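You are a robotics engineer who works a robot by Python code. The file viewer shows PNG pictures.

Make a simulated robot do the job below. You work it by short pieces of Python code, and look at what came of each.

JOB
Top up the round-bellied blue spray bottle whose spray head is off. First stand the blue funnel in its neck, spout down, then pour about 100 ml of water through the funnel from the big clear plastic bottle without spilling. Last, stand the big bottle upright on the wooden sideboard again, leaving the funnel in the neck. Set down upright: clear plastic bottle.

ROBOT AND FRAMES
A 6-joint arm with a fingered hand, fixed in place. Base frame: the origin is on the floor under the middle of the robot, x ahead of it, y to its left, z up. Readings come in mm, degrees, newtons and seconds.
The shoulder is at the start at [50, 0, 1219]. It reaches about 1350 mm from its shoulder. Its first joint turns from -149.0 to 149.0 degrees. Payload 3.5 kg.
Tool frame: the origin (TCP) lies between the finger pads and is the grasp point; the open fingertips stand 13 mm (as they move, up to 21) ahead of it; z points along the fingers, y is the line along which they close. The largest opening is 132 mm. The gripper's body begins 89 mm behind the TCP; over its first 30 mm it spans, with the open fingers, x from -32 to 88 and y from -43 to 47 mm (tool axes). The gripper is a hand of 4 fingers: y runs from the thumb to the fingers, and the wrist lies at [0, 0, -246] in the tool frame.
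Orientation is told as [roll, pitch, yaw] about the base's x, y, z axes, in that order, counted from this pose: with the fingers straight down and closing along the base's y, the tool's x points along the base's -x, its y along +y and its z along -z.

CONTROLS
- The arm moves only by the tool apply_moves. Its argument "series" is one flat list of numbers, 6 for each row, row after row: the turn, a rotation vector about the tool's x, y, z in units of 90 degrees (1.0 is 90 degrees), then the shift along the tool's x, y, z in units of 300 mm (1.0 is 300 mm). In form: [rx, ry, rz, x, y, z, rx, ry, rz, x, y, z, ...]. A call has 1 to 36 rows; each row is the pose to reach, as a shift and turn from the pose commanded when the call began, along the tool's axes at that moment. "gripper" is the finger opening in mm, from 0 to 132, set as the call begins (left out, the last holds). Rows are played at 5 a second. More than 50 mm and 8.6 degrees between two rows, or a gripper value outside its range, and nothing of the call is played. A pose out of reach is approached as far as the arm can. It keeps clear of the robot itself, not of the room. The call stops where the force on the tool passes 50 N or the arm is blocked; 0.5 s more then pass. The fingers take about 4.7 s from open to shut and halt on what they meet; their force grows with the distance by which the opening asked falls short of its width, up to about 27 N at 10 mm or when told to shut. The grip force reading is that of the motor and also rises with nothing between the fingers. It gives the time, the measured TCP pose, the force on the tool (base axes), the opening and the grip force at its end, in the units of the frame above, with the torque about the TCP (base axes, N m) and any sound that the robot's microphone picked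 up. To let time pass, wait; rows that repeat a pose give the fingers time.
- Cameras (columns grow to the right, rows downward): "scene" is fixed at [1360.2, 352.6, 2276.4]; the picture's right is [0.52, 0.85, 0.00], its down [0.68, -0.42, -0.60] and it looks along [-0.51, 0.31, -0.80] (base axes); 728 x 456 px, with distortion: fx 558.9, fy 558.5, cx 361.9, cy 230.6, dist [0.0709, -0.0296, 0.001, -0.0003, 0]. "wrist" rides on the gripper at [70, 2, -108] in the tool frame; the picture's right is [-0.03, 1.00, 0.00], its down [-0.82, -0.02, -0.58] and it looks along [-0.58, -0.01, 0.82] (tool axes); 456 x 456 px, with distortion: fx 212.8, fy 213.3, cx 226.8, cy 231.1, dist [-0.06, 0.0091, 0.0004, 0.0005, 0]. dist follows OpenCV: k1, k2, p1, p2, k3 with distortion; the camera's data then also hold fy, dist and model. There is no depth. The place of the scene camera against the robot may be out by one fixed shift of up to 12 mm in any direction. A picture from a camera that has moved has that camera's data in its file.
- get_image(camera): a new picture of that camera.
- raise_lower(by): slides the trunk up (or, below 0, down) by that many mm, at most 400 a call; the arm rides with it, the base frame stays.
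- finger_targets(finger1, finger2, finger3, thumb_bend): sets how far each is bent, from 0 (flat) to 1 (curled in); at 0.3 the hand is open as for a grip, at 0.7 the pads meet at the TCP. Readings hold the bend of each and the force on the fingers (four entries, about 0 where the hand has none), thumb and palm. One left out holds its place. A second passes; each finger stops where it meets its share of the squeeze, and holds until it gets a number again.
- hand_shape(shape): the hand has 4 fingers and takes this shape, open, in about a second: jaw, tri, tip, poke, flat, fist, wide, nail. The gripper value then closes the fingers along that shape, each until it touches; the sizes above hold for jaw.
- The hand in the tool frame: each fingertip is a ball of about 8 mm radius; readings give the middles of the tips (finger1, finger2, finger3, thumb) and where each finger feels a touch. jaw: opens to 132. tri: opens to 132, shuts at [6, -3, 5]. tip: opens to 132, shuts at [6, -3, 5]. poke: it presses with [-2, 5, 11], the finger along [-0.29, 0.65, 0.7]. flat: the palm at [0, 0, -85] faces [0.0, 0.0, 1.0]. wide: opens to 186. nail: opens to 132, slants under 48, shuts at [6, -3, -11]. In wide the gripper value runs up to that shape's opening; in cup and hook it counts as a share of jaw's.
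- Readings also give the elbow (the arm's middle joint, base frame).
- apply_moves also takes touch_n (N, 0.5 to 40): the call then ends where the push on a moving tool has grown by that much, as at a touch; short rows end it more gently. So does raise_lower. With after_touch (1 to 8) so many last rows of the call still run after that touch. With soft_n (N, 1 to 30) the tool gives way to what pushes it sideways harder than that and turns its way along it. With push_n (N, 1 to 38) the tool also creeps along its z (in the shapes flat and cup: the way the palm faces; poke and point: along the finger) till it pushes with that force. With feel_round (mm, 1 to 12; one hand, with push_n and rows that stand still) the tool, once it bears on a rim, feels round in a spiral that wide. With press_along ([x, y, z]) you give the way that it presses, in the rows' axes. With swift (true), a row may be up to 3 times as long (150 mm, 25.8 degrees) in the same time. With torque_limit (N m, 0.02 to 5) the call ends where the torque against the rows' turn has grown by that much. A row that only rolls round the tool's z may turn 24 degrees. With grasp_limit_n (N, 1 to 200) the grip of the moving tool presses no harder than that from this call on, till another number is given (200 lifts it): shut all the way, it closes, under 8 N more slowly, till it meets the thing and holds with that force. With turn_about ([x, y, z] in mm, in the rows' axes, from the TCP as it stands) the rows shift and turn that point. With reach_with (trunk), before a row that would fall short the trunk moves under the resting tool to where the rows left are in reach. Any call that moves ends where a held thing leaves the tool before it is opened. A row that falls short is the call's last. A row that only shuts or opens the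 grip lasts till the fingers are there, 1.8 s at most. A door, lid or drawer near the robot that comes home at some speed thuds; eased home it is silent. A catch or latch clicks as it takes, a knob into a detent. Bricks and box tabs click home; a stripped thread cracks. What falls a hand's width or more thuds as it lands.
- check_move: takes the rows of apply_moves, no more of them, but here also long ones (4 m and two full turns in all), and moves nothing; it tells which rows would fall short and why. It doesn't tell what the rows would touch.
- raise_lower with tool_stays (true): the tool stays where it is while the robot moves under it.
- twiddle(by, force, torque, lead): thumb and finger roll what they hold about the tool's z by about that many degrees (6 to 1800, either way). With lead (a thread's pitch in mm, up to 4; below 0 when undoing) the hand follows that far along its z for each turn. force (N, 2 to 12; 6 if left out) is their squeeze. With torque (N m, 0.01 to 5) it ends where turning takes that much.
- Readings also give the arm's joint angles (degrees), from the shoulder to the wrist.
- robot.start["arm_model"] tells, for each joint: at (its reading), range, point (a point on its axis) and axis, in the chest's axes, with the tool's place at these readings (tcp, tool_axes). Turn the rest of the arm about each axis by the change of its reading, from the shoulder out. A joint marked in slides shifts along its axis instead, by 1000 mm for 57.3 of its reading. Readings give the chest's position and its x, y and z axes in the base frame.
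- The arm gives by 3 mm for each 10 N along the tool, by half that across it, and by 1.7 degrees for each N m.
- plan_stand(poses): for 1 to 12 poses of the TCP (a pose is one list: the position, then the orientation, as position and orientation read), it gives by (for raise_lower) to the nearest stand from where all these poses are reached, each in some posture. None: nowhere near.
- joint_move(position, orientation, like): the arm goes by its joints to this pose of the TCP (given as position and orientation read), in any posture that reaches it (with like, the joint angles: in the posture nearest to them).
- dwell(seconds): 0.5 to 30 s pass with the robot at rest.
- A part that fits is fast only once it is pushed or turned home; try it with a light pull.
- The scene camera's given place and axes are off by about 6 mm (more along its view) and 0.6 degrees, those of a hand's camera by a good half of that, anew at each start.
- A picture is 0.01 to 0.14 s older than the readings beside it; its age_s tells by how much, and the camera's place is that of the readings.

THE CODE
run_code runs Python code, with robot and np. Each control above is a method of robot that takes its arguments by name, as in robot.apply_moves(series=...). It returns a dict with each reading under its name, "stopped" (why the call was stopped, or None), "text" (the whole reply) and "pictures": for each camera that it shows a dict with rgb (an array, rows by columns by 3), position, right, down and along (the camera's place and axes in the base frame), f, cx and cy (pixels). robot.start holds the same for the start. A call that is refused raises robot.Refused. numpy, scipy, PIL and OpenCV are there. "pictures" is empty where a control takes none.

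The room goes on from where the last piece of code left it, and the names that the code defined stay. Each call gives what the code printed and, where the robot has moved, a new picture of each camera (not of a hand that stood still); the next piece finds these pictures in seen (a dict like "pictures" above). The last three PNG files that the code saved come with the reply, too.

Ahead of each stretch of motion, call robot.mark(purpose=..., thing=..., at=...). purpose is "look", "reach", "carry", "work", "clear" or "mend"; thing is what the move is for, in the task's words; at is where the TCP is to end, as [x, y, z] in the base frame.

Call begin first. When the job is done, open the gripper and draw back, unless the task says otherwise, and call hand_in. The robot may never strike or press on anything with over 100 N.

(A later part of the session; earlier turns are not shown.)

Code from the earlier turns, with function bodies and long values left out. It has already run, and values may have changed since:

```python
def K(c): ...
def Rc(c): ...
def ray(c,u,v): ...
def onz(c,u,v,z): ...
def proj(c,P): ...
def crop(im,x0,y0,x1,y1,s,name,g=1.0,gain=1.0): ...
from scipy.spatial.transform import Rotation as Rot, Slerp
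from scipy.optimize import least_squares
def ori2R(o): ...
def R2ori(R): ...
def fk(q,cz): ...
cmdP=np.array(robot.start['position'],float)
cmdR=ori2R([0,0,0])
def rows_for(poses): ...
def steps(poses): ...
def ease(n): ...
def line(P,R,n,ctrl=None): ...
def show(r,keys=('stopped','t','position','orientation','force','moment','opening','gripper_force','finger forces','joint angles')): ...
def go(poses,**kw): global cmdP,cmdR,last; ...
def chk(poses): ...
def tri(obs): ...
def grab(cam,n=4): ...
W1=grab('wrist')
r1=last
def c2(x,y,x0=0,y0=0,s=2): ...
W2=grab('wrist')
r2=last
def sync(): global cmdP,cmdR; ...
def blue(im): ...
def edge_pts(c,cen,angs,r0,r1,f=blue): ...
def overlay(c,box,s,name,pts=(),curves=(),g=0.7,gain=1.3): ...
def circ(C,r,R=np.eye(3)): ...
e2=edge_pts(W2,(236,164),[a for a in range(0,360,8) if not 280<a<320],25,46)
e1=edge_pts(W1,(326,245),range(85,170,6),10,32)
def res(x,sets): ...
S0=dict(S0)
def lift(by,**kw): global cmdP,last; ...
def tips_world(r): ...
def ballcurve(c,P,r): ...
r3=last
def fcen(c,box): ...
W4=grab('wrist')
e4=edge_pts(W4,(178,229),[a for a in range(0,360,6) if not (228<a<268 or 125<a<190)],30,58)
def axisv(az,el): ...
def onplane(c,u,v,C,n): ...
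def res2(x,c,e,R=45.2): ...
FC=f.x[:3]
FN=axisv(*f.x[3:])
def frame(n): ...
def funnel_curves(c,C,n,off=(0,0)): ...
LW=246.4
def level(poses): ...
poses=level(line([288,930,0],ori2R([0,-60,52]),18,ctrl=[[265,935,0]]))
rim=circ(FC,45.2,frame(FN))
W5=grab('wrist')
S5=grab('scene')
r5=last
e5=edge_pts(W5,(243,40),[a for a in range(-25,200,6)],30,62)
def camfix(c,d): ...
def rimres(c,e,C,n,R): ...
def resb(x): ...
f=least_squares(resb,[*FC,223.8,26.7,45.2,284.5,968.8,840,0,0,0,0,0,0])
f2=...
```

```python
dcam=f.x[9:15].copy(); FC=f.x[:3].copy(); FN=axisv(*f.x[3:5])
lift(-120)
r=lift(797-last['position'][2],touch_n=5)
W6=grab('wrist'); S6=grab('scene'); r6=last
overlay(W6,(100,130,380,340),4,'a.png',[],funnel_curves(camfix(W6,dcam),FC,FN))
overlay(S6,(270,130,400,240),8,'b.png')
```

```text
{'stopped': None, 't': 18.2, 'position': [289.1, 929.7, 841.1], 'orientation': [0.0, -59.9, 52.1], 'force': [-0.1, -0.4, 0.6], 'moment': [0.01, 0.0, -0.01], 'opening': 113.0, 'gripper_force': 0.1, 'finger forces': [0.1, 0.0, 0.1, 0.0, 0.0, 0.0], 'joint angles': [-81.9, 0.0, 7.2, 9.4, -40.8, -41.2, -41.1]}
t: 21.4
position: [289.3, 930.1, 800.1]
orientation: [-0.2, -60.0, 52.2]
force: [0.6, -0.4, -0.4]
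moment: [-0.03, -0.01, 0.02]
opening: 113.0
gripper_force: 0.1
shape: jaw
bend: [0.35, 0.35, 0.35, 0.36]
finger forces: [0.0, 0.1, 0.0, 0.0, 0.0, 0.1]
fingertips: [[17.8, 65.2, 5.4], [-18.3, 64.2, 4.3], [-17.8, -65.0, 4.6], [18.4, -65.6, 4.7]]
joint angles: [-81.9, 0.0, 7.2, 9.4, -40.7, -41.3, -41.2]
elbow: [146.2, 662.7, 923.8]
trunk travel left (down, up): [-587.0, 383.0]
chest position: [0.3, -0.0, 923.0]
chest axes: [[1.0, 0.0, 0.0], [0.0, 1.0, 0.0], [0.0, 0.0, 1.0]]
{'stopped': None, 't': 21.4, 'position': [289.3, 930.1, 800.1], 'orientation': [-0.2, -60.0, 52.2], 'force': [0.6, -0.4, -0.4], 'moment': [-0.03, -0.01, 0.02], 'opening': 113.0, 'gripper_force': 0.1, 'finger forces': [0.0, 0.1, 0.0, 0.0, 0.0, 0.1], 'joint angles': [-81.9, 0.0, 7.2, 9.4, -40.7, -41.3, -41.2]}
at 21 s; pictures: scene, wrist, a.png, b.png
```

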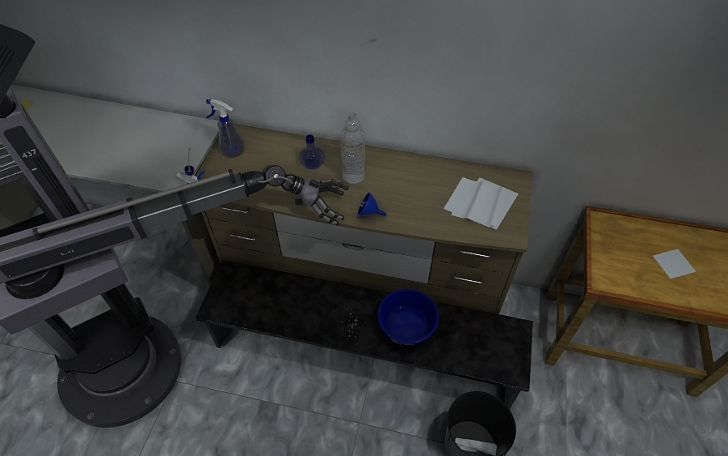

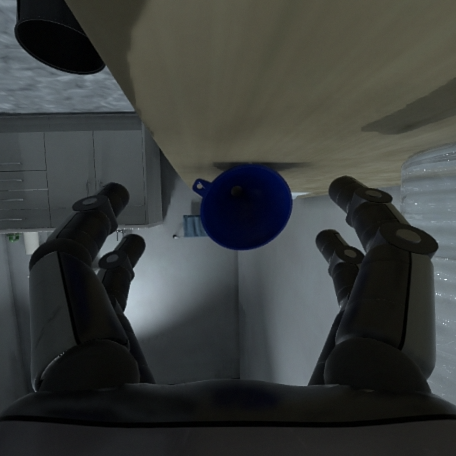

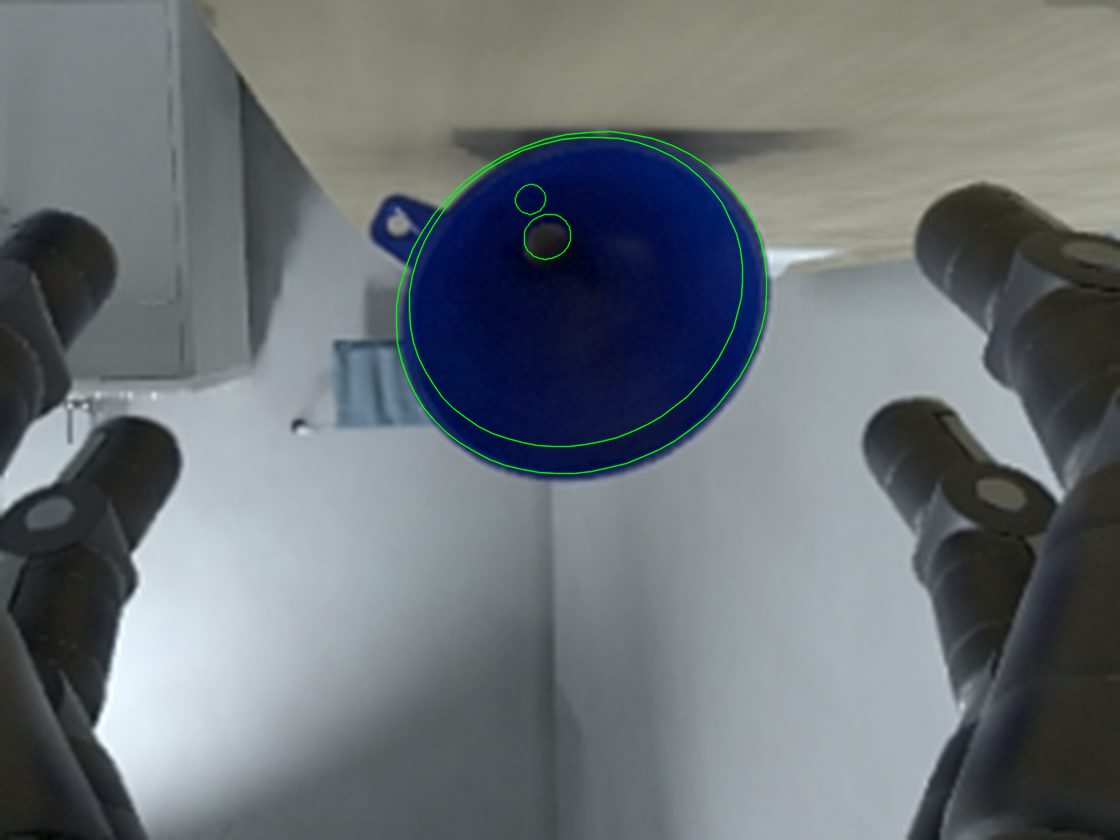

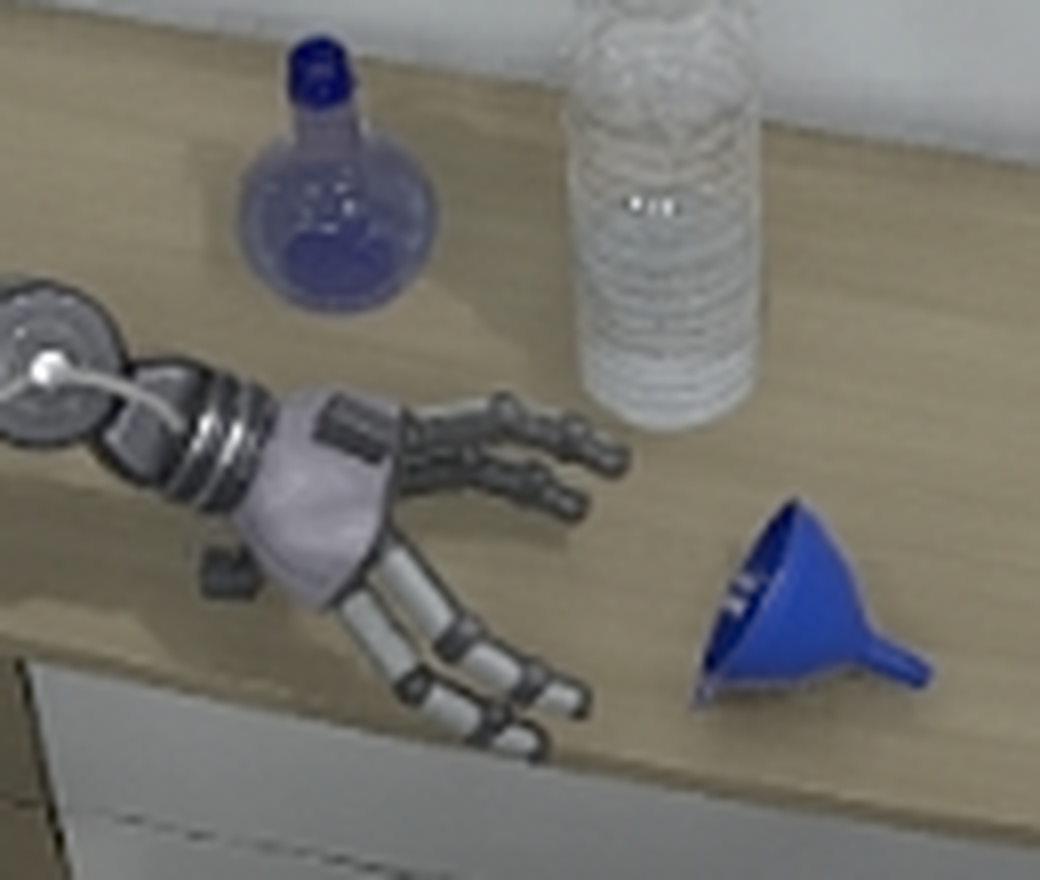

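```python
e6=edge_pts(W6,(245.5,206),[a for a in range(0,360,6) if not (145<a<225)],30,56)
def resb(x):
    d=x[9:15]; n=axisv(x[3],x[4]); up=np.array([0,0,1.])
    return np.concatenate([rimres(camfix(c,d),e,x[:3],n,x[5]) for c,e in [(W4,e4),(W5,e5),(W6,e6)]]+[rimres(camfix(W1,d),e1,x[6:9],up,x[5]),rimres(camfix(W2,d),e2,x[6:9],up,x[5]),d[:3]/2.5*2,d[3:]/0.3*2])
f=least_squares(resb,f.x,loss='soft_l1')
with np.printoptions(precision=2): print(f.x,f.fun.std())
dcam=f.x[9:15].copy(); FC=f.x[:3].copy(); FN=axisv(*f.x[3:5])
CAMT=ori2R(r2['orientation']).T@(W2['position']-np.array(r2['position'])); CAMR=ori2R(r2['orientation']).T@Rc(W2)
def tcp_from(c):
    R=Rc(c)@CAMR.T; return c['position']-R@CAMT,R
print(CAMT,tcp_from(W6)[0])
def frame(n):
    a=np.cross([1e-4,0,1],n); a/=np.linalg.norm(a); return np.array([a,np.cross(n,a),n]).T
FF=frame(FN)
for q in [(370,235),(395,195),(408,272),(443,205)]: print('tab',(onplane(camfix(W6,dcam),*c2(*q,100,130,4),FC,FN)-FC)@FF)
Rg=ori2R([0,-59.5,f.x[3]-180])@Rot.from_euler('z',-8,degrees=True).as_matrix()
cz=cmdP[2]-LW*cmdR[2,2]; zg=cz+LW*Rg[2,2]
T=lambda y:np.array([[18,y,5],[-18,y,5],[-18,-y,5],[18,-y,5]])
s=least_squares(lambda xy:(((np.array([*xy,zg])+T(50)@Rg.T-FC)@FF).mean(0))[[0,2]]-[0,-6.5],FC[:2]); Pg=np.array([*s.x,zg]); print(Pg)
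for y in (65,50): print((Pg+T(y)@Rg.T-FC)@FF,(Pg+T(y)@Rg.T)[:,2])
print('cam',Pg+Rg@CAMT)
h=-FN.copy(); h[2]=0; h/=np.linalg.norm(h)
n=14
pp=line(Pg,Rg,n,ctrl=[Pg-55*h,Pg-30*h]); rr=line(Pg,Rg,9)+[(Pg,Rg)]*5
poses=level([(a[0],b[1]) for a,b in zip(pp,rr)])
rim=circ(FC,45.2,FF); tabp=FC+np.array([[42.7,-15.1,0],[47,-18.7,0],[51.2,-22.4,0],[49.7,-28.3,0]])@FF.T
for P,R in poses[5:]:
    TT=P+T(65)@R.T; print(np.array([np.linalg.norm(np.vstack([rim,tabp])-t,axis=1).min() for t in TT]))
print(steps(poses),chk(poses))
```

```text
[ 322.6  1003.61  792.78  223.71   26.09   45.04  283.42  969.34  838.65
    0.79   -0.64    2.19    0.02    0.07    0.09] 0.31369621600423125
[  71.2    0.8 -108.6] [289.4 932.2 800.5]
tab [ 50.  -23.1  -0. ]
tab [ 44.3 -31.9   0. ]
tab [ 41.9 -14.3   0. ]
tab [ 34.1 -29.7   0. ]
[ 325.7 1006.6  798.2]
[[-61.9 -20.4  -4.4]
 [-66.9  15.2  -7.2]
 [ 61.9  33.2  -8.6]
 [ 66.9  -2.3  -5.8]] [772.6 803.3 818.9 788.1]
[[-47.  -18.3  -4.6]
 [-52.   17.3  -7.3]
 [ 47.   31.2  -8.4]
 [ 52.   -4.4  -5.7]] [774.3 805.1 817.1 786.3]
cam [238.5 910.6 792.5]
[49.1 42.9 42.7 43.7]
[41.9 36.1 35.7 36.3]
[35.2 30.3 29.7 29.8]
[29.2 25.8 25.1 24.8]
[24.8 23.3 23.  22.3]
[21.8 22.6 23.2 22.2]
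[20.6 23.3 24.7 22. ]
[20.5 24.2 26.  22.4]
[20.6 24.6 26.5 22.6]
(np.float64(9.143195686368808), np.float64(1.3996198520217522)) every row is in reach
at 21 s; pictures: scene, wrist
```

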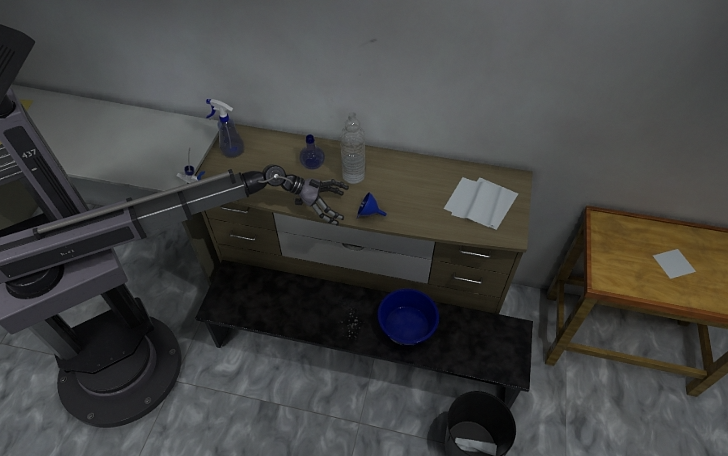

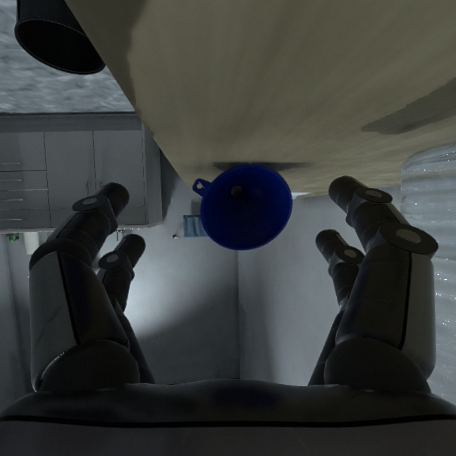

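```python
Rg=ori2R([0,-59.1,43.8])@Rot.from_euler('z',-8,degrees=True).as_matrix(); zg=cz+LW*Rg[2,2]
s=least_squares(lambda xy:(((np.array([*xy,zg])+T(50)@Rg.T-FC)@FF).mean(0))[[0,2]]-[0,-6.],FC[:2]); Pg=np.array([*s.x,zg]); print(Pg)
pp=line(Pg,Rg,12,ctrl=[Pg-55*h,Pg-30*h]); rr=line(Pg,Rg,8)+[(Pg,Rg)]*4
poses=level([(a[0],b[1]) for a,b in zip(pp,rr)])
robot.mark(purpose='reach',thing='blue funnel',at=[float(v) for v in Pg])
go(poses)
W7=grab('wrist'); S7=grab('scene'); r7=last
overlay(W7,(70,110,390,330),3,'a.png',[],funnel_curves(camfix(W7,dcam),FC,FN))
overlay(S7,(310,160,400,235),11,'b.png')
print((tips_world(r7)-FC)@FF)
```

```text
[ 324.8 1005.7  796.8]
{'stopped': None, 't': 24.1, 'position': [325.0, 1006.7, 795.0], 'orientation': [-12.3, -58.1, 58.6], 'force': [0.5, 0.1, 0.7], 'moment': [-0.02, -0.02, -0.01], 'opening': 113.0, 'gripper_force': 0.0, 'finger forces': [0.0, 0.0, 0.0, 0.0, 0.0, 0.0], 'joint angles': [-81.8, 0.0, 10.0, 12.2, -45.3, -47.3, -41.4]}
[[-62.8 -23.1  -5.1]
 [-66.7  12.7  -7.1]
 [ 61.4  29.6  -9.8]
 [ 66.9  -6.   -6.9]]
at 24 s; pictures: scene, wrist, a.png, b.png
```

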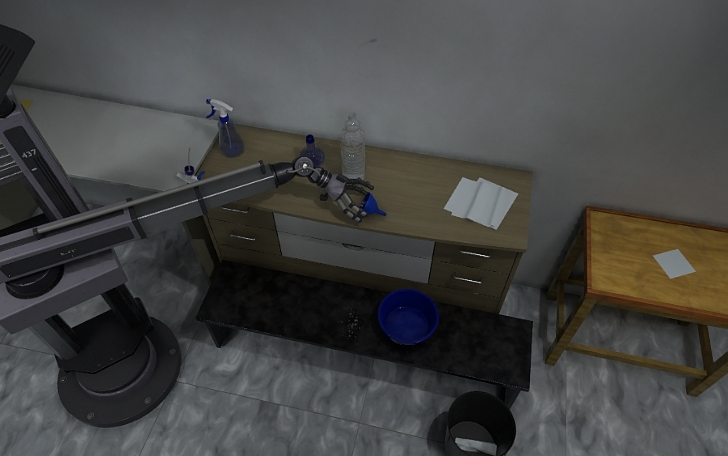

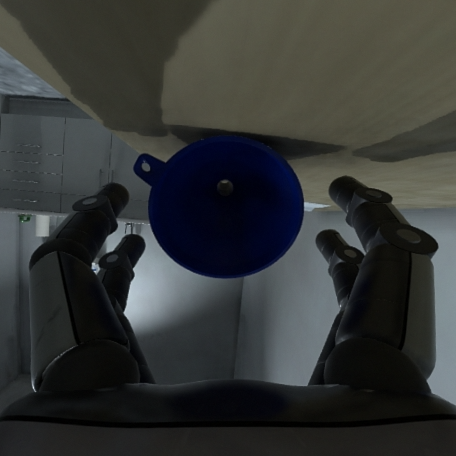

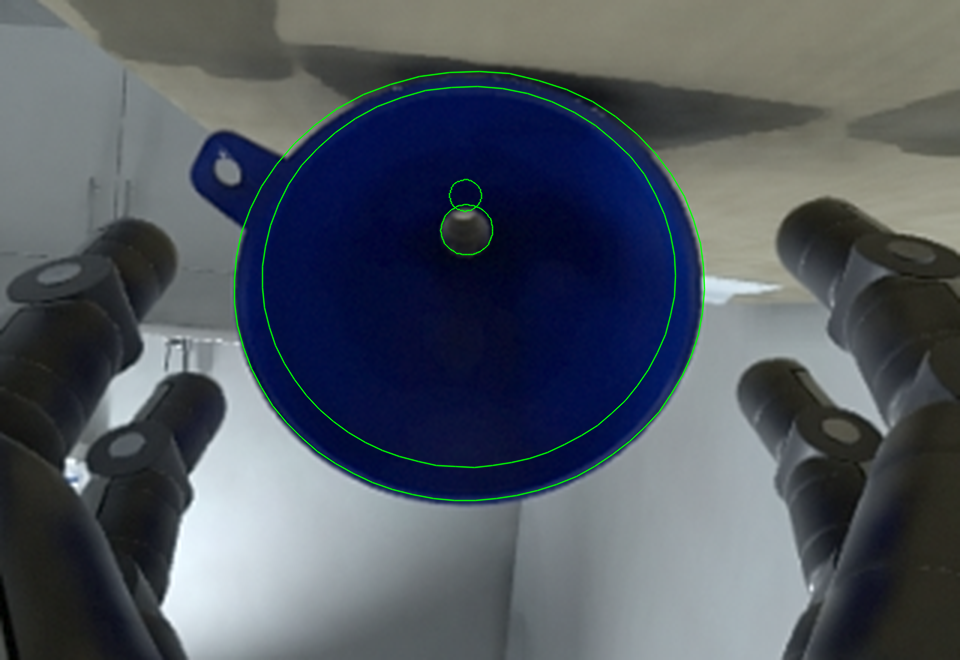

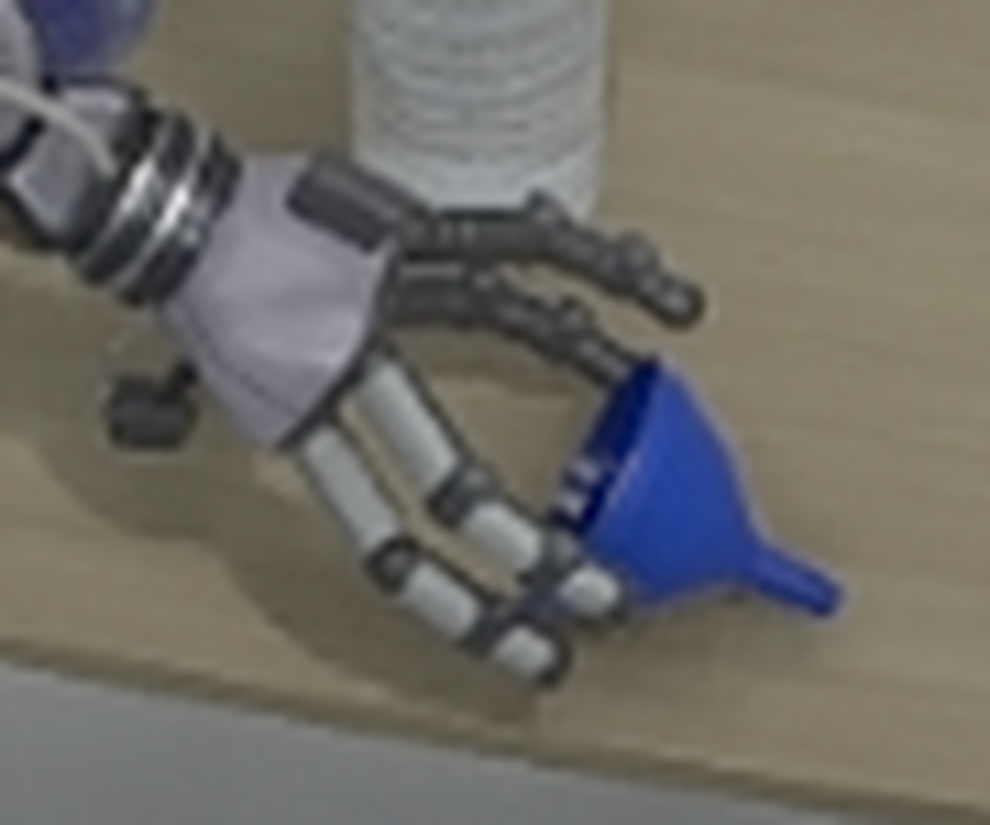

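```python
r=go([(cmdP,cmdR)],gripper=68,grasp_limit_n=5)
print(r['text'])
W8=grab('wrist'); S8=grab('scene'); r8=last
overlay(W8,(70,110,390,330),3,'a.png',[],funnel_curves(camfix(W8,dcam),FC,FN))
overlay(S8,(310,160,400,235),11,'b.png')
print((tips_world(r8)-FC)@FF)
```

```text
{'stopped': None, 't': 25.6, 'position': [325.0, 1006.5, 795.1], 'orientation': [-12.3, -58.1, 58.6], 'force': [0.1, -0.1, 0.1], 'moment': [0.0, 0.02, -0.01], 'opening': 73.6, 'gripper_force': 4.7, 'finger forces': [4.1, 2.1, 4.1, 0.0, 1.7, 0.0], 'joint angles': [-81.8, 0.0, 10.0, 12.2, -45.3, -47.3, -41.4]}
t: 25.6
position: [325.0, 1006.5, 795.1]
orientation: [-12.3, -58.1, 58.6]
force: [0.1, -0.1, 0.1]
mean force: [-0.11, -0.21, 0.17]
moment: [0.0, 0.02, -0.01]
opening: 73.6
gripper_force: 4.7
shape: jaw
bend: [0.49, 0.51, 0.48, 0.46]
finger forces: [4.1, 2.1, 4.1, 0.0, 1.7, 0.0]
fingertips: [[17.9, 43.6, 5.0], [-17.9, 39.6, 4.7], [-17.7, -43.8, 5.2], [17.8, -48.1, 5.9]]
touch: [[18.0, 36.9, 3.4], [-15.8, 33.0, 4.1], [-15.2, -38.8, 4.3], [16.5, -43.3, 1.3]]
joint angles: [-81.8, 0.0, 10.0, 12.2, -45.3, -47.3, -41.4]
elbow: [161.5, 759.3, 922.1]
joints allow a turn about the tool's z of: [210.0, -130.0]
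trunk travel left (down, up): [-587.0, 383.0]
chest position: [0.3, -0.0, 923.1]
chest axes: [[1.0, 0.0, 0.0], [0.0, 1.0, 0.0], [0.0, 0.0, 1.0]]
[[-41.2 -20.3  -5. ]
 [-42.1  15.6  -7.8]
 [ 40.5  26.6  -9.9]
 [ 49.6  -7.9  -7.6]]
at 26 s; pictures: scene, wrist, a.png, b.png
```

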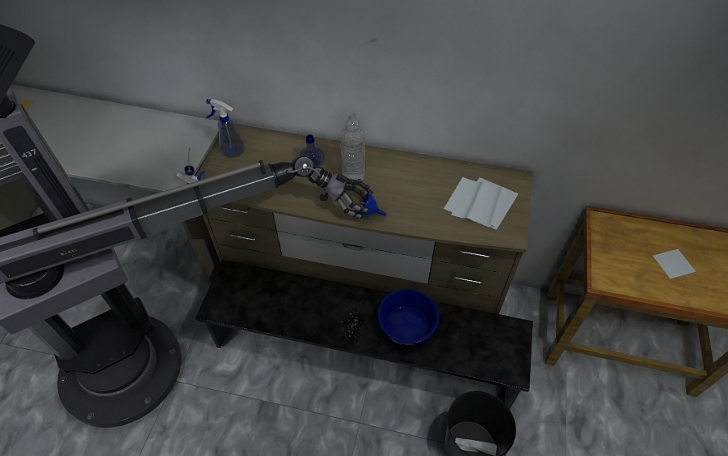

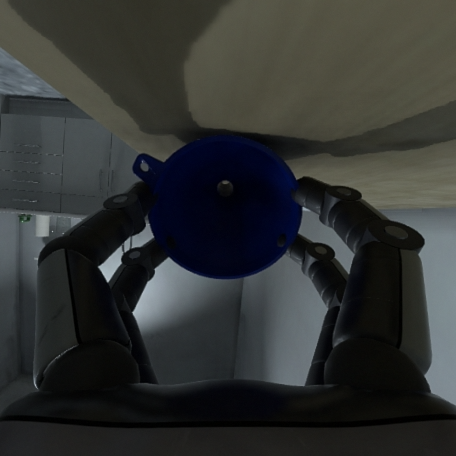

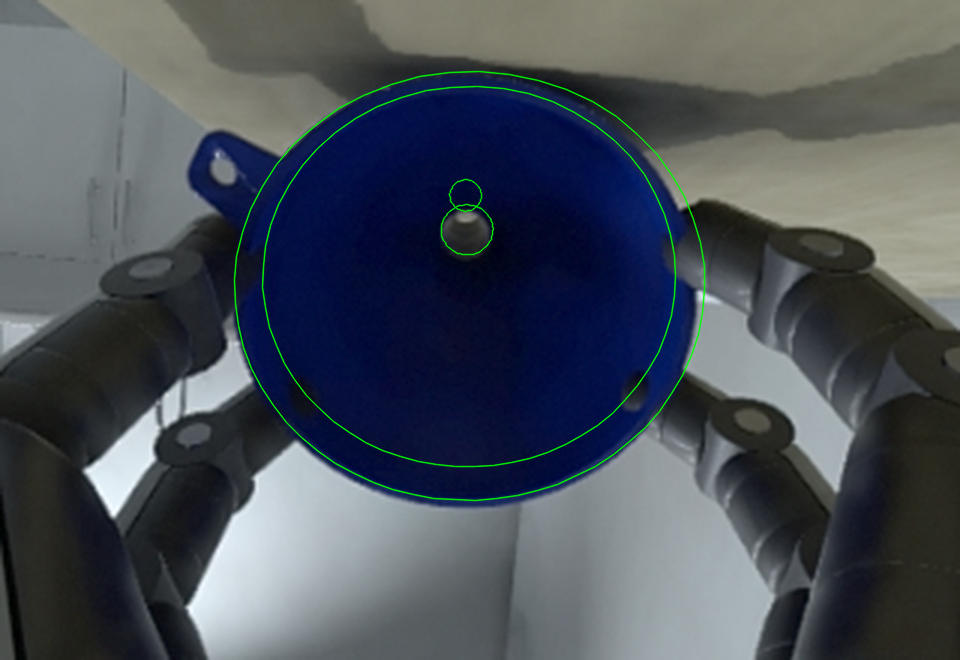

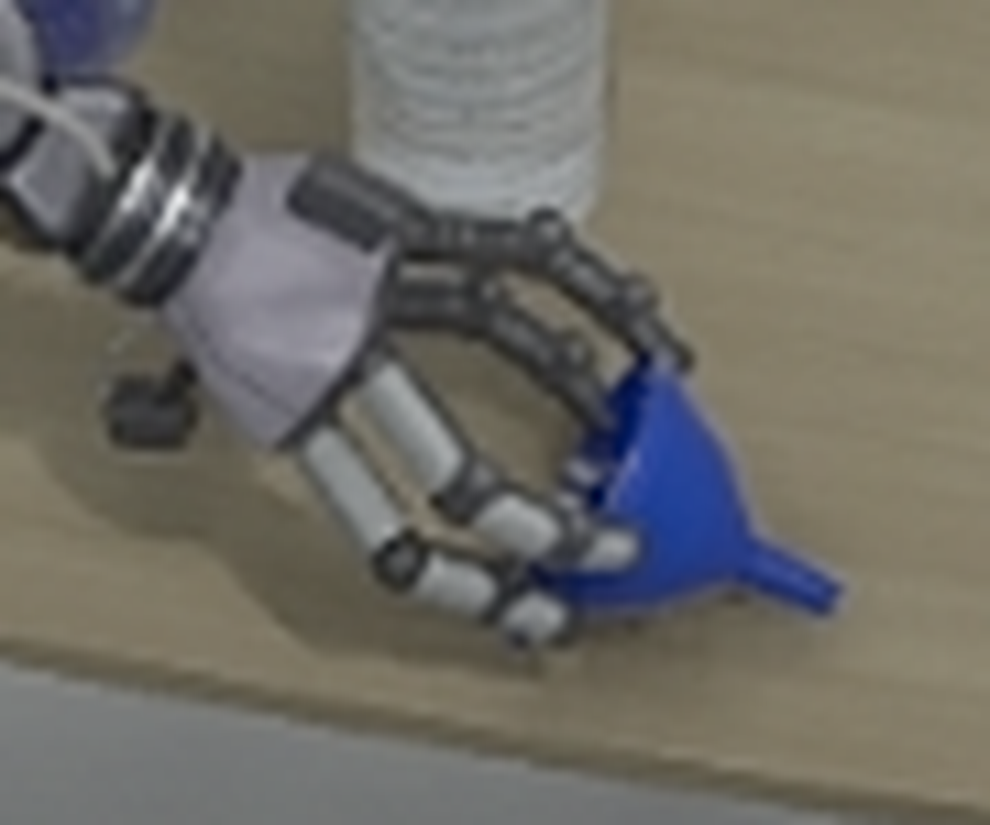

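```python
def sfix(c):
    c=dict(c); c['cx']=c['cx']-1.1; c['cy']=c['cy']-1.2; return c
wf=lambda c:camfix(c,dcam)
print(proj(sfix(S0),[f.x[6:9]]),c2(535,385,320,170,18))
print('belly',tri([(wf(W2),*c2(841,288)),(sfix(S0),*c2(267,630,290,105,12))]))
B,_=tri([(wf(W2),*c2(841,288)),(sfix(S0),*c2(267,630,290,105,12))])
for z in (870,880,890): print('neck',onz(sfix(S0),*c2(240,392,290,105,12),z))
print('big base',onz(sfix(S6),*c2(669,366,270,130,8),751))
def rev(c,xy,prof,z0=751): return [proj(c,circ([xy[0],xy[1],z0+z],r)) for z,r in prof]
SP=B[:2]; sprof=[(0,26),(20,42),(38,46),(55,41),(75,18),(115,14),(133,14)]
BB=onz(sfix(S6),*c2(669,366,270,130,8),751)[:2]; bprof=[(0,38),(10,42),(110,42),(215,42),(250,22),(265,24),(300,13)]
overlay(S6,(285,105,385,195),11,'a.png',[],rev(sfix(S6),SP,sprof)+rev(sfix(S6),BB,bprof))
overlay(W2,(260,80,456,400),3,'b.png',[],rev(wf(W2),SP,sprof[:5])+rev(wf(W2),BB,bprof[:4]))
overlay(W5,(300,0,456,340),3,'c.png',[],rev(wf(W5),BB,bprof[2:]))
```

```text
[[349. 191.]] (349.25, 190.91666666666666)
belly (array([ 48.2, 951.9, 806.3]), array([0.5, 0.5]))
neck [ 15.3 966.2 870. ]
neck [ 24.8 961.8 880. ]
neck [ 34.4 957.5 890. ]
big base [ 160.7 1059.2  751. ]
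at 26 s; pictures: a.png, b.png, c.png
```

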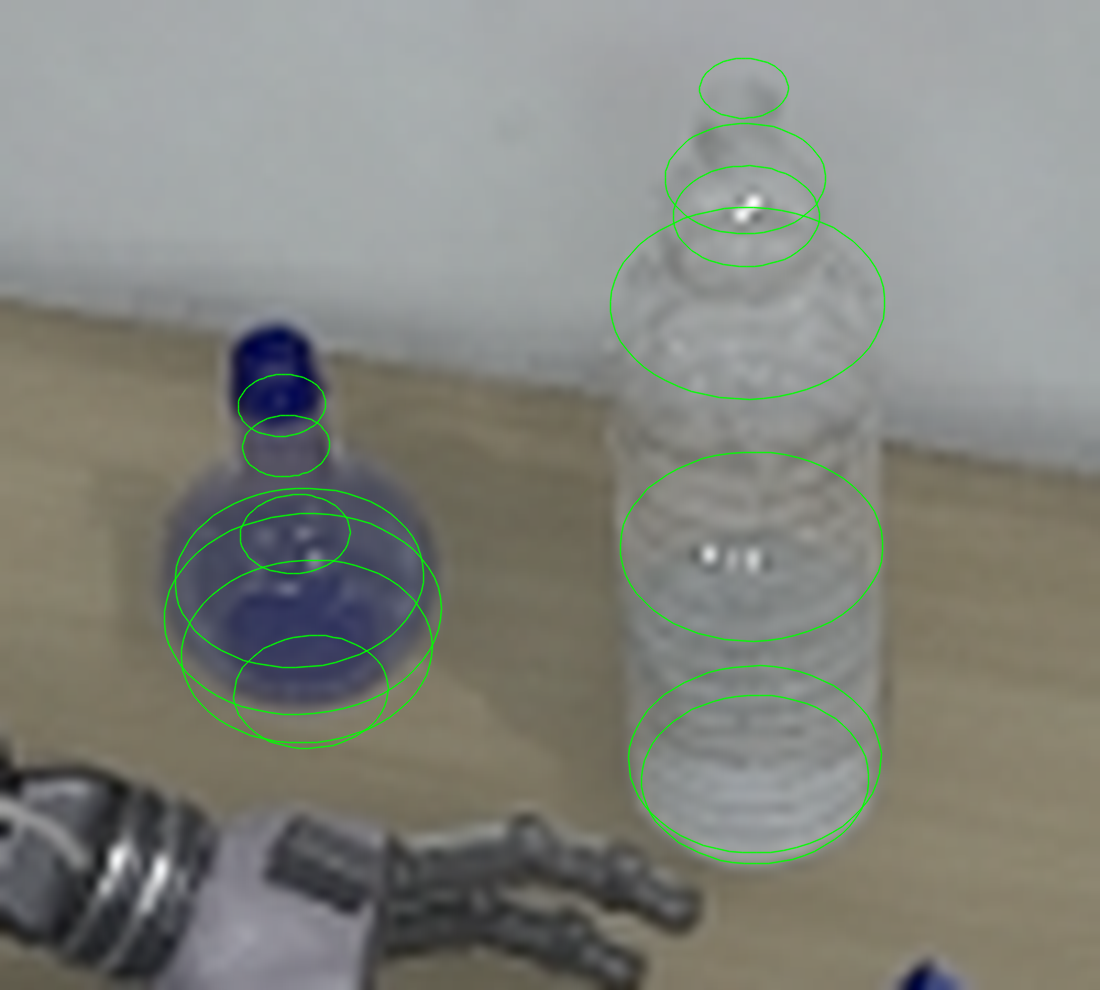

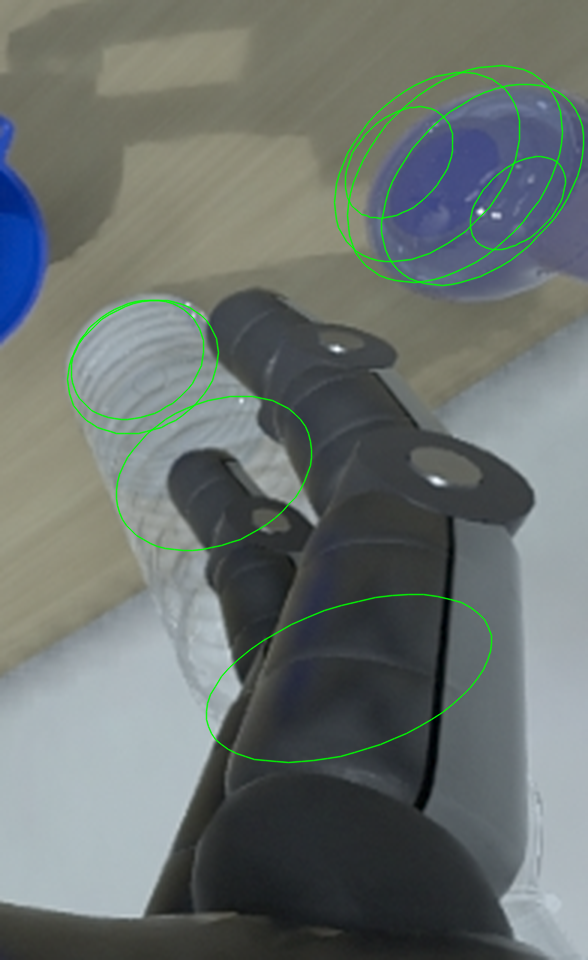

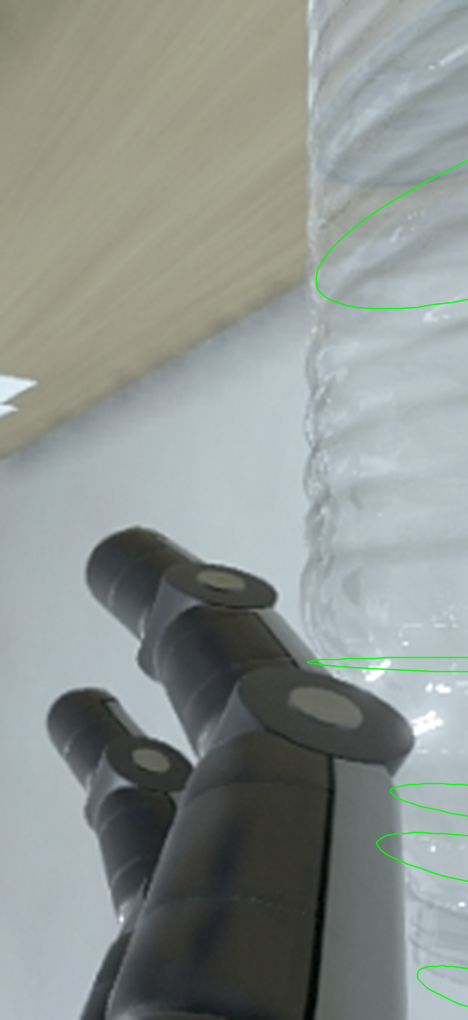

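```python
robot.mark(purpose='carry',thing='blue funnel',at=[42,954,945])
sync()
r=lift(338)
W9=grab('wrist'); r9=last
def toolcam(c):
    c=dict(c); c['position']=CAMT.copy(); c['right'],c['down'],c['along']=CAMR.T; return camfix(c,dcam)
overlay(W9,(120,110,340,310),5,'a.png',[],funnel_curves(camfix(W8,dcam),FC,FN),g=0.6,gain=1.6)
print([ (ori2R(r['orientation']).T@(W['position']-np.array(r['position']))) for r,W in [(r1,W1),(r2,W2),(r3,W4),(r5,W5),(r6,W6),(r7,W7),(r8,W8),(r9,W9)]])
```

```text
{'stopped': None, 't': 29.8, 'position': [323.4, 1005.7, 1134.3], 'orientation': [-12.6, -58.2, 58.8], 'force': [0.1, -0.4, 0.8], 'moment': [0.03, 0.01, 0.03], 'opening': 73.4, 'gripper_force': 5.1, 'finger forces': [3.8, 2.2, 4.0, 0.0, 1.5, 0.0], 'joint angles': [-81.9, 0.0, 10.0, 12.2, -45.6, -47.3, -41.3]}
[array([  70.8,    0.3, -108. ]), array([  71.2,    0.8, -108.6]), array([  70.5,    0.3, -109.3]), array([  69.9,    1. , -108.5]), array([  69.8,    1.5, -107.4]), array([  69.8,    0.7, -109.7]), array([  69.8,    0.8, -109.6]), array([  70.8,   -0.4, -107.3])]
at 30 s; pictures: scene, wrist, a.png
```

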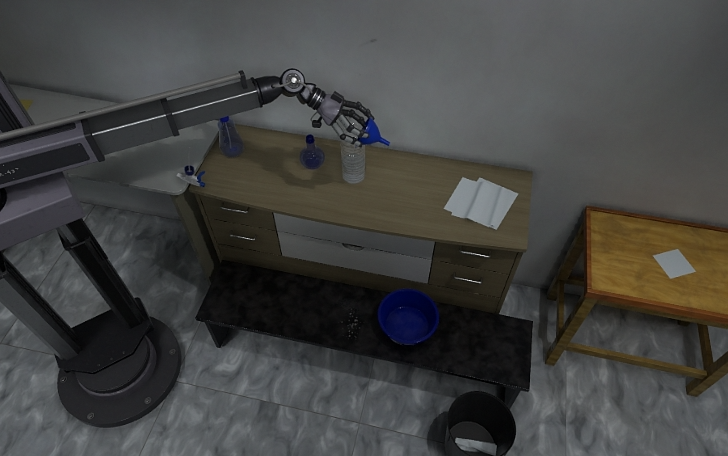

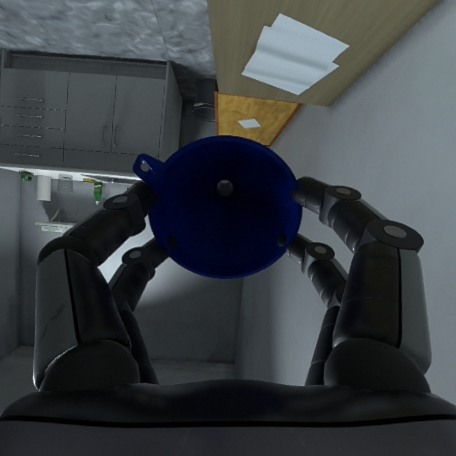

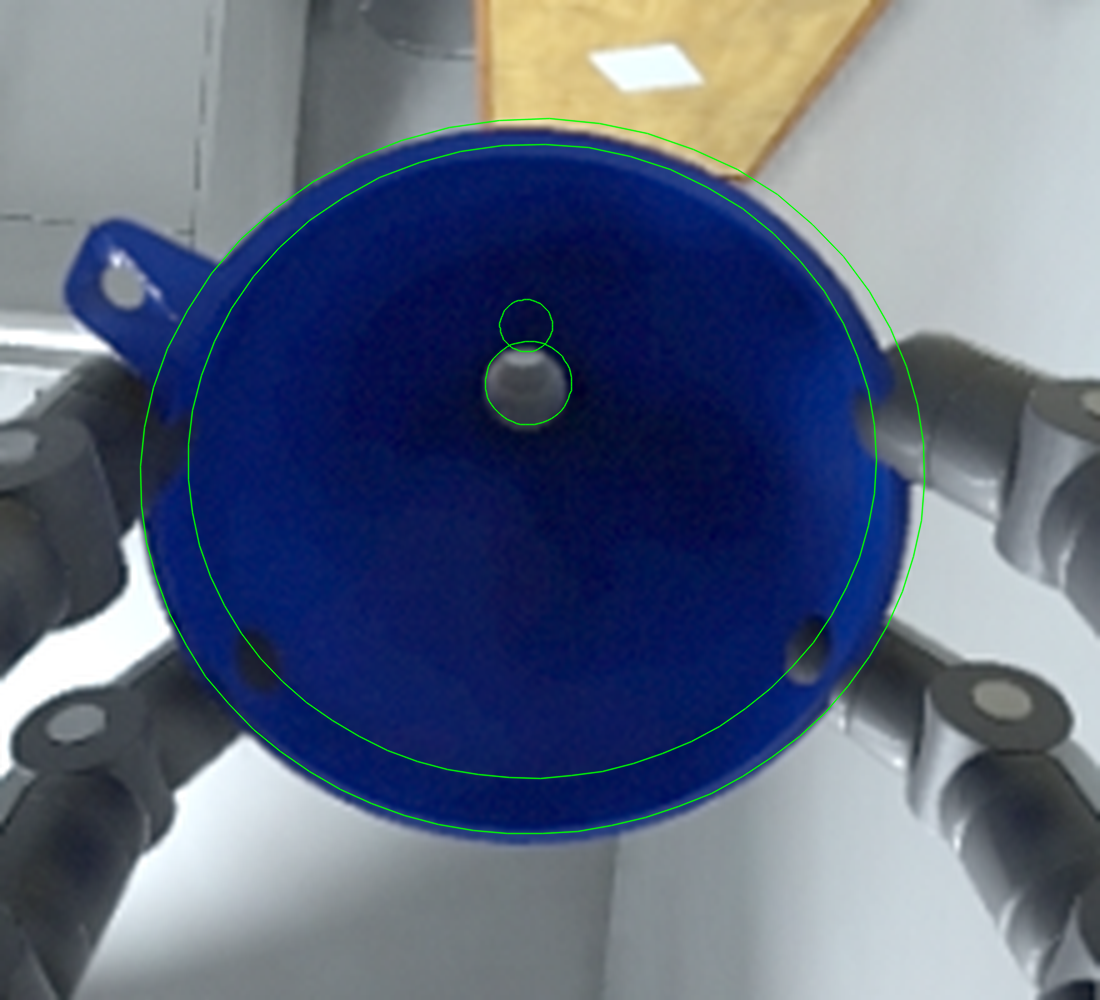

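```python
prs=[(r1,W1),(r2,W2),(r3,W4),(r5,W5),(r6,W6),(r7,W7),(r8,W8),(r9,W9)]
CAMT=np.mean([(ori2R(r['orientation']).T@(W['position']-np.array(r['position']))) for r,W in prs],axis=0)
CAMR=Rot.from_matrix([ori2R(r['orientation']).T@Rc(W) for r,W in prs]).mean().as_matrix()
H,er=tri([(wf(W4),*c2(470,552,80,150,6)),(wf(W5),*c2(449,355,170,0,7)),(wf(W6),*c2(545,243,100,130,4)),(wf(W7),*c2(465,232,70,110,3))]); print(H,er,(H-FC)@FF)
for d in (55,60,65,70): print(d,onz(wf(W2),*c2(447,443,185,105,9),f.x[8]-d),f.x[6:9])
def inhand(W,hole,hd=60):
    e=edge_pts(W,(225,207),list(range(56,126,4))+list(range(222,336,4))+[4,8,12,16,164,168,172],60,86)
    tc=toolcam(W)
    def rs(x):
        n=np.array([x[3],x[4],-1]); n/=np.linalg.norm(n)
        return np.concatenate([rimres(tc,e,x[:3],n,45.0),3*(proj(tc,x[:3]-hd*n)[0]-hole)])
    s=least_squares(rs,[0,0,0,0,0],loss='soft_l1',f_scale=.5); n=np.array([s.x[3],s.x[4],-1]); n/=np.linalg.norm(n)
    print('rim',s.x[:3],'tilt',np.degrees(s.x[3:]),'tip',s.x[:3]-87*n,s.fun.std()); return s.x[:3],n,e
for hd in (56,64,60): HC,HN,e9=inhand(W9,c2(526,390,120,110,5),hd)
print('prior',ori2R(r8['orientation']).T@(FC-r8['position']),np.degrees(ori2R(r8['orientation']).T@FN))
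S9=grab('scene'); R9=ori2R(r9['orientation'])
overlay(W9,(120,110,340,310),4,'a.png',e9,funnel_curves(toolcam(W9),HC,HN),g=0.6,gain=1.6)
overlay(S9,(340,105,400,160),14,'b.png',proj(sfix(S9),tips_world(r9)),funnel_curves(sfix(S9),r9['position']+R9@HC,R9@HN))
```

```text
[ 359.7 1038.6  768.5] [0.3 0.4 0.3 0.2] [  0.3   0.6 -56.5]
55 [283.5 968.4 783.6] [283.4 969.3 838.6]
60 [283.4 969.7 778.6] [283.4 969.3 838.6]
65 [283.3 971.1 773.6] [283.4 969.3 838.6]
70 [283.1 972.5 768.6] [283.4 969.3 838.6]
rim [ 4.1 -1.6 -2.5] tilt [ 5.1 -0.1] tip [-3.5 -1.4 84.2] 0.591405770409457
rim [ 3.7 -1.4 -0.4] tilt [7.8 0.2] tip [-8.  -1.7 85.8] 0.3079304460895453
rim [ 3.9 -1.5 -1.4] tilt [6.5 0.1] tip [-5.9 -1.6 85.1] 0.431276798189709
prior [ 3.9  0.1 -2. ] [  4.9   1.1 -57.1]
at 30 s; pictures: a.png, b.png
```

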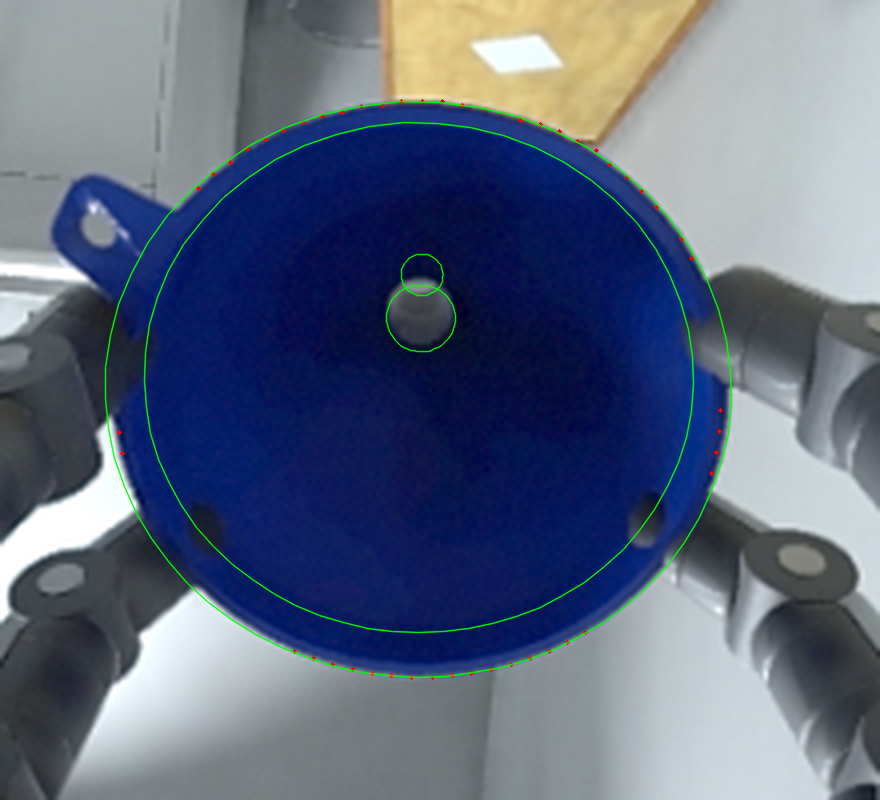

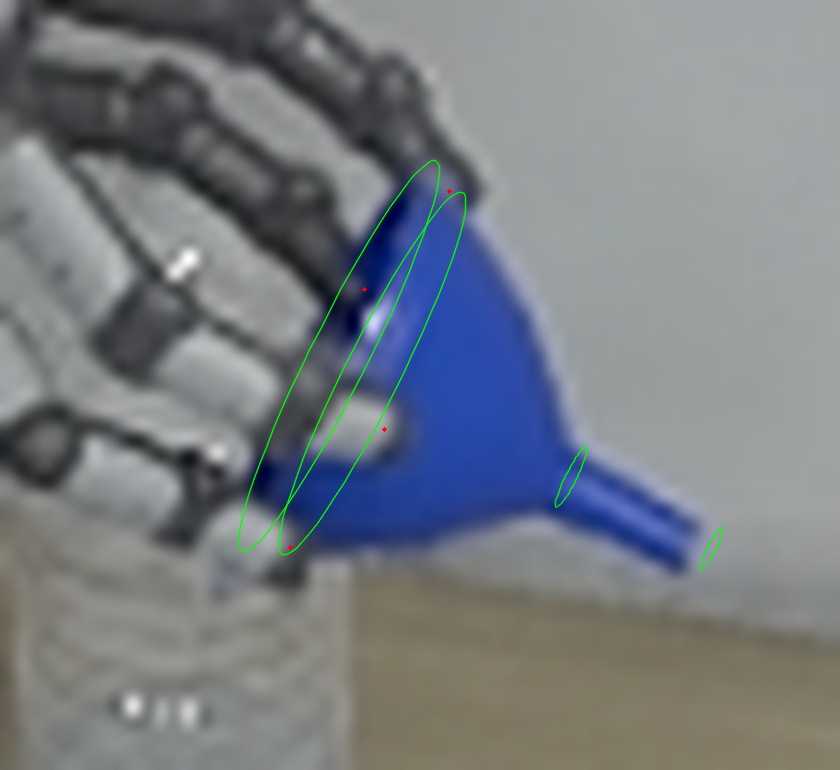

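```python
HC=np.array([4,-1.5,-2.]); HN=np.array([np.sin(np.radians(5.5)),0,-np.cos(np.radians(5.5))]); HT=HC-86*HN
bprof=np.array([(0,38),(10,43),(205,43),(235,24),(262,25),(275,16),(296,14)])
def dist_rev(P,xy,prof,z0=751):
    zz=np.arange(0,prof[-1][0]+1,2.); rr=np.interp(zz,prof[:,0],prof[:,1])
    rho=np.linalg.norm(P[:,:2]-xy,axis=1)
    return np.sqrt(np.maximum(rho[:,None]-rr,0)**2+(P[:,2:3]-z0-zz)**2).min()
def handpts(tipy):
    L=[]
    for sx in (-28,28):
        for sy in (-1,1):
            for y,z in [(tipy+8,13),(tipy+10,0),(max(tipy+14,68),-20),(max(tipy+12,72),-45),(55,-80),(47,-138)]: L.append((sx,sy*y,z))
    for y in (-18,18):
        for z in (-89,-125): L.append((88,y,z))
    for z,rad in [(-160,45),(-200,55),(-246,70),(-290,55)]: L+=list(circ([0,0,z],rad)[::5])
    return np.array(L,float)
funpts=np.vstack([circ(HC-HN*d,rr)[::3] for d,rr in [(0,45),(30,28),(56,7),(86,5)]]+[[[40,-47,0]]])
WN=np.array([-0.72,0.694,0])
def clear(poses,pts,things):
    return [min(dist_rev(P+pts@R.T,xy,pr) for P,R in poses) for xy,pr in things]+[min((780-(P+pts@R.T)@WN).min() for P,R in poses)]
sprof=np.array([(0,26),(25,42),(48,46),(70,41),(90,18),(130,14),(152,14)])
Rv=ori2R([0,5.5,55])
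poses=level(line([90,976,0],Rv,20,ctrl=[[240,900,0],[130,900,0]]))
print(poses[-1][0],steps(poses),clear(poses,np.vstack([handpts(45),funpts]),[(BB,bprof),(np.array([42,954]),sprof)]))
msg=chk(poses); print(msg)
if msg.startswith('every') and min(clear(poses,np.vstack([handpts(45),funpts]),[(BB,bprof),(np.array([42,954]),sprof)]))>25:
    go(poses)
    W10=grab('wrist'); S10=grab('scene'); r10=last
    overlay(W10,(140,40,340,240),5,'a.png',[],[proj(wf(W10),circ([42,954,899],14))],g=0.6,gain=1.6)
    overlay(S10,(280,80,380,180),10,'b.png',proj(sfix(S10),tips_world(r10)))
```

```text
[  90.   976.  1015.1] (np.float64(25.368469202256218), np.float64(5.039169669935109)) [np.float64(43.048217199731276), np.float64(42.625515466985384), np.float64(91.32552440980453)]
every row is in reach
{'stopped': None, 't': 34.2, 'position': [90.2, 974.9, 1015.8], 'orientation': [-0.4, 5.4, 55.0], 'force': [0.1, -1.0, -0.7], 'moment': [0.01, 0.0, 0.03], 'opening': 73.4, 'gripper_force': 4.9, 'finger forces': [3.8, 2.1, 4.0, 0.0, 1.6, 0.1], 'joint angles': [-87.0, 0.0, 13.8, 15.8, 2.6, -94.8, -57.9]}
at 34 s; pictures: scene, wrist, a.png, b.png
```

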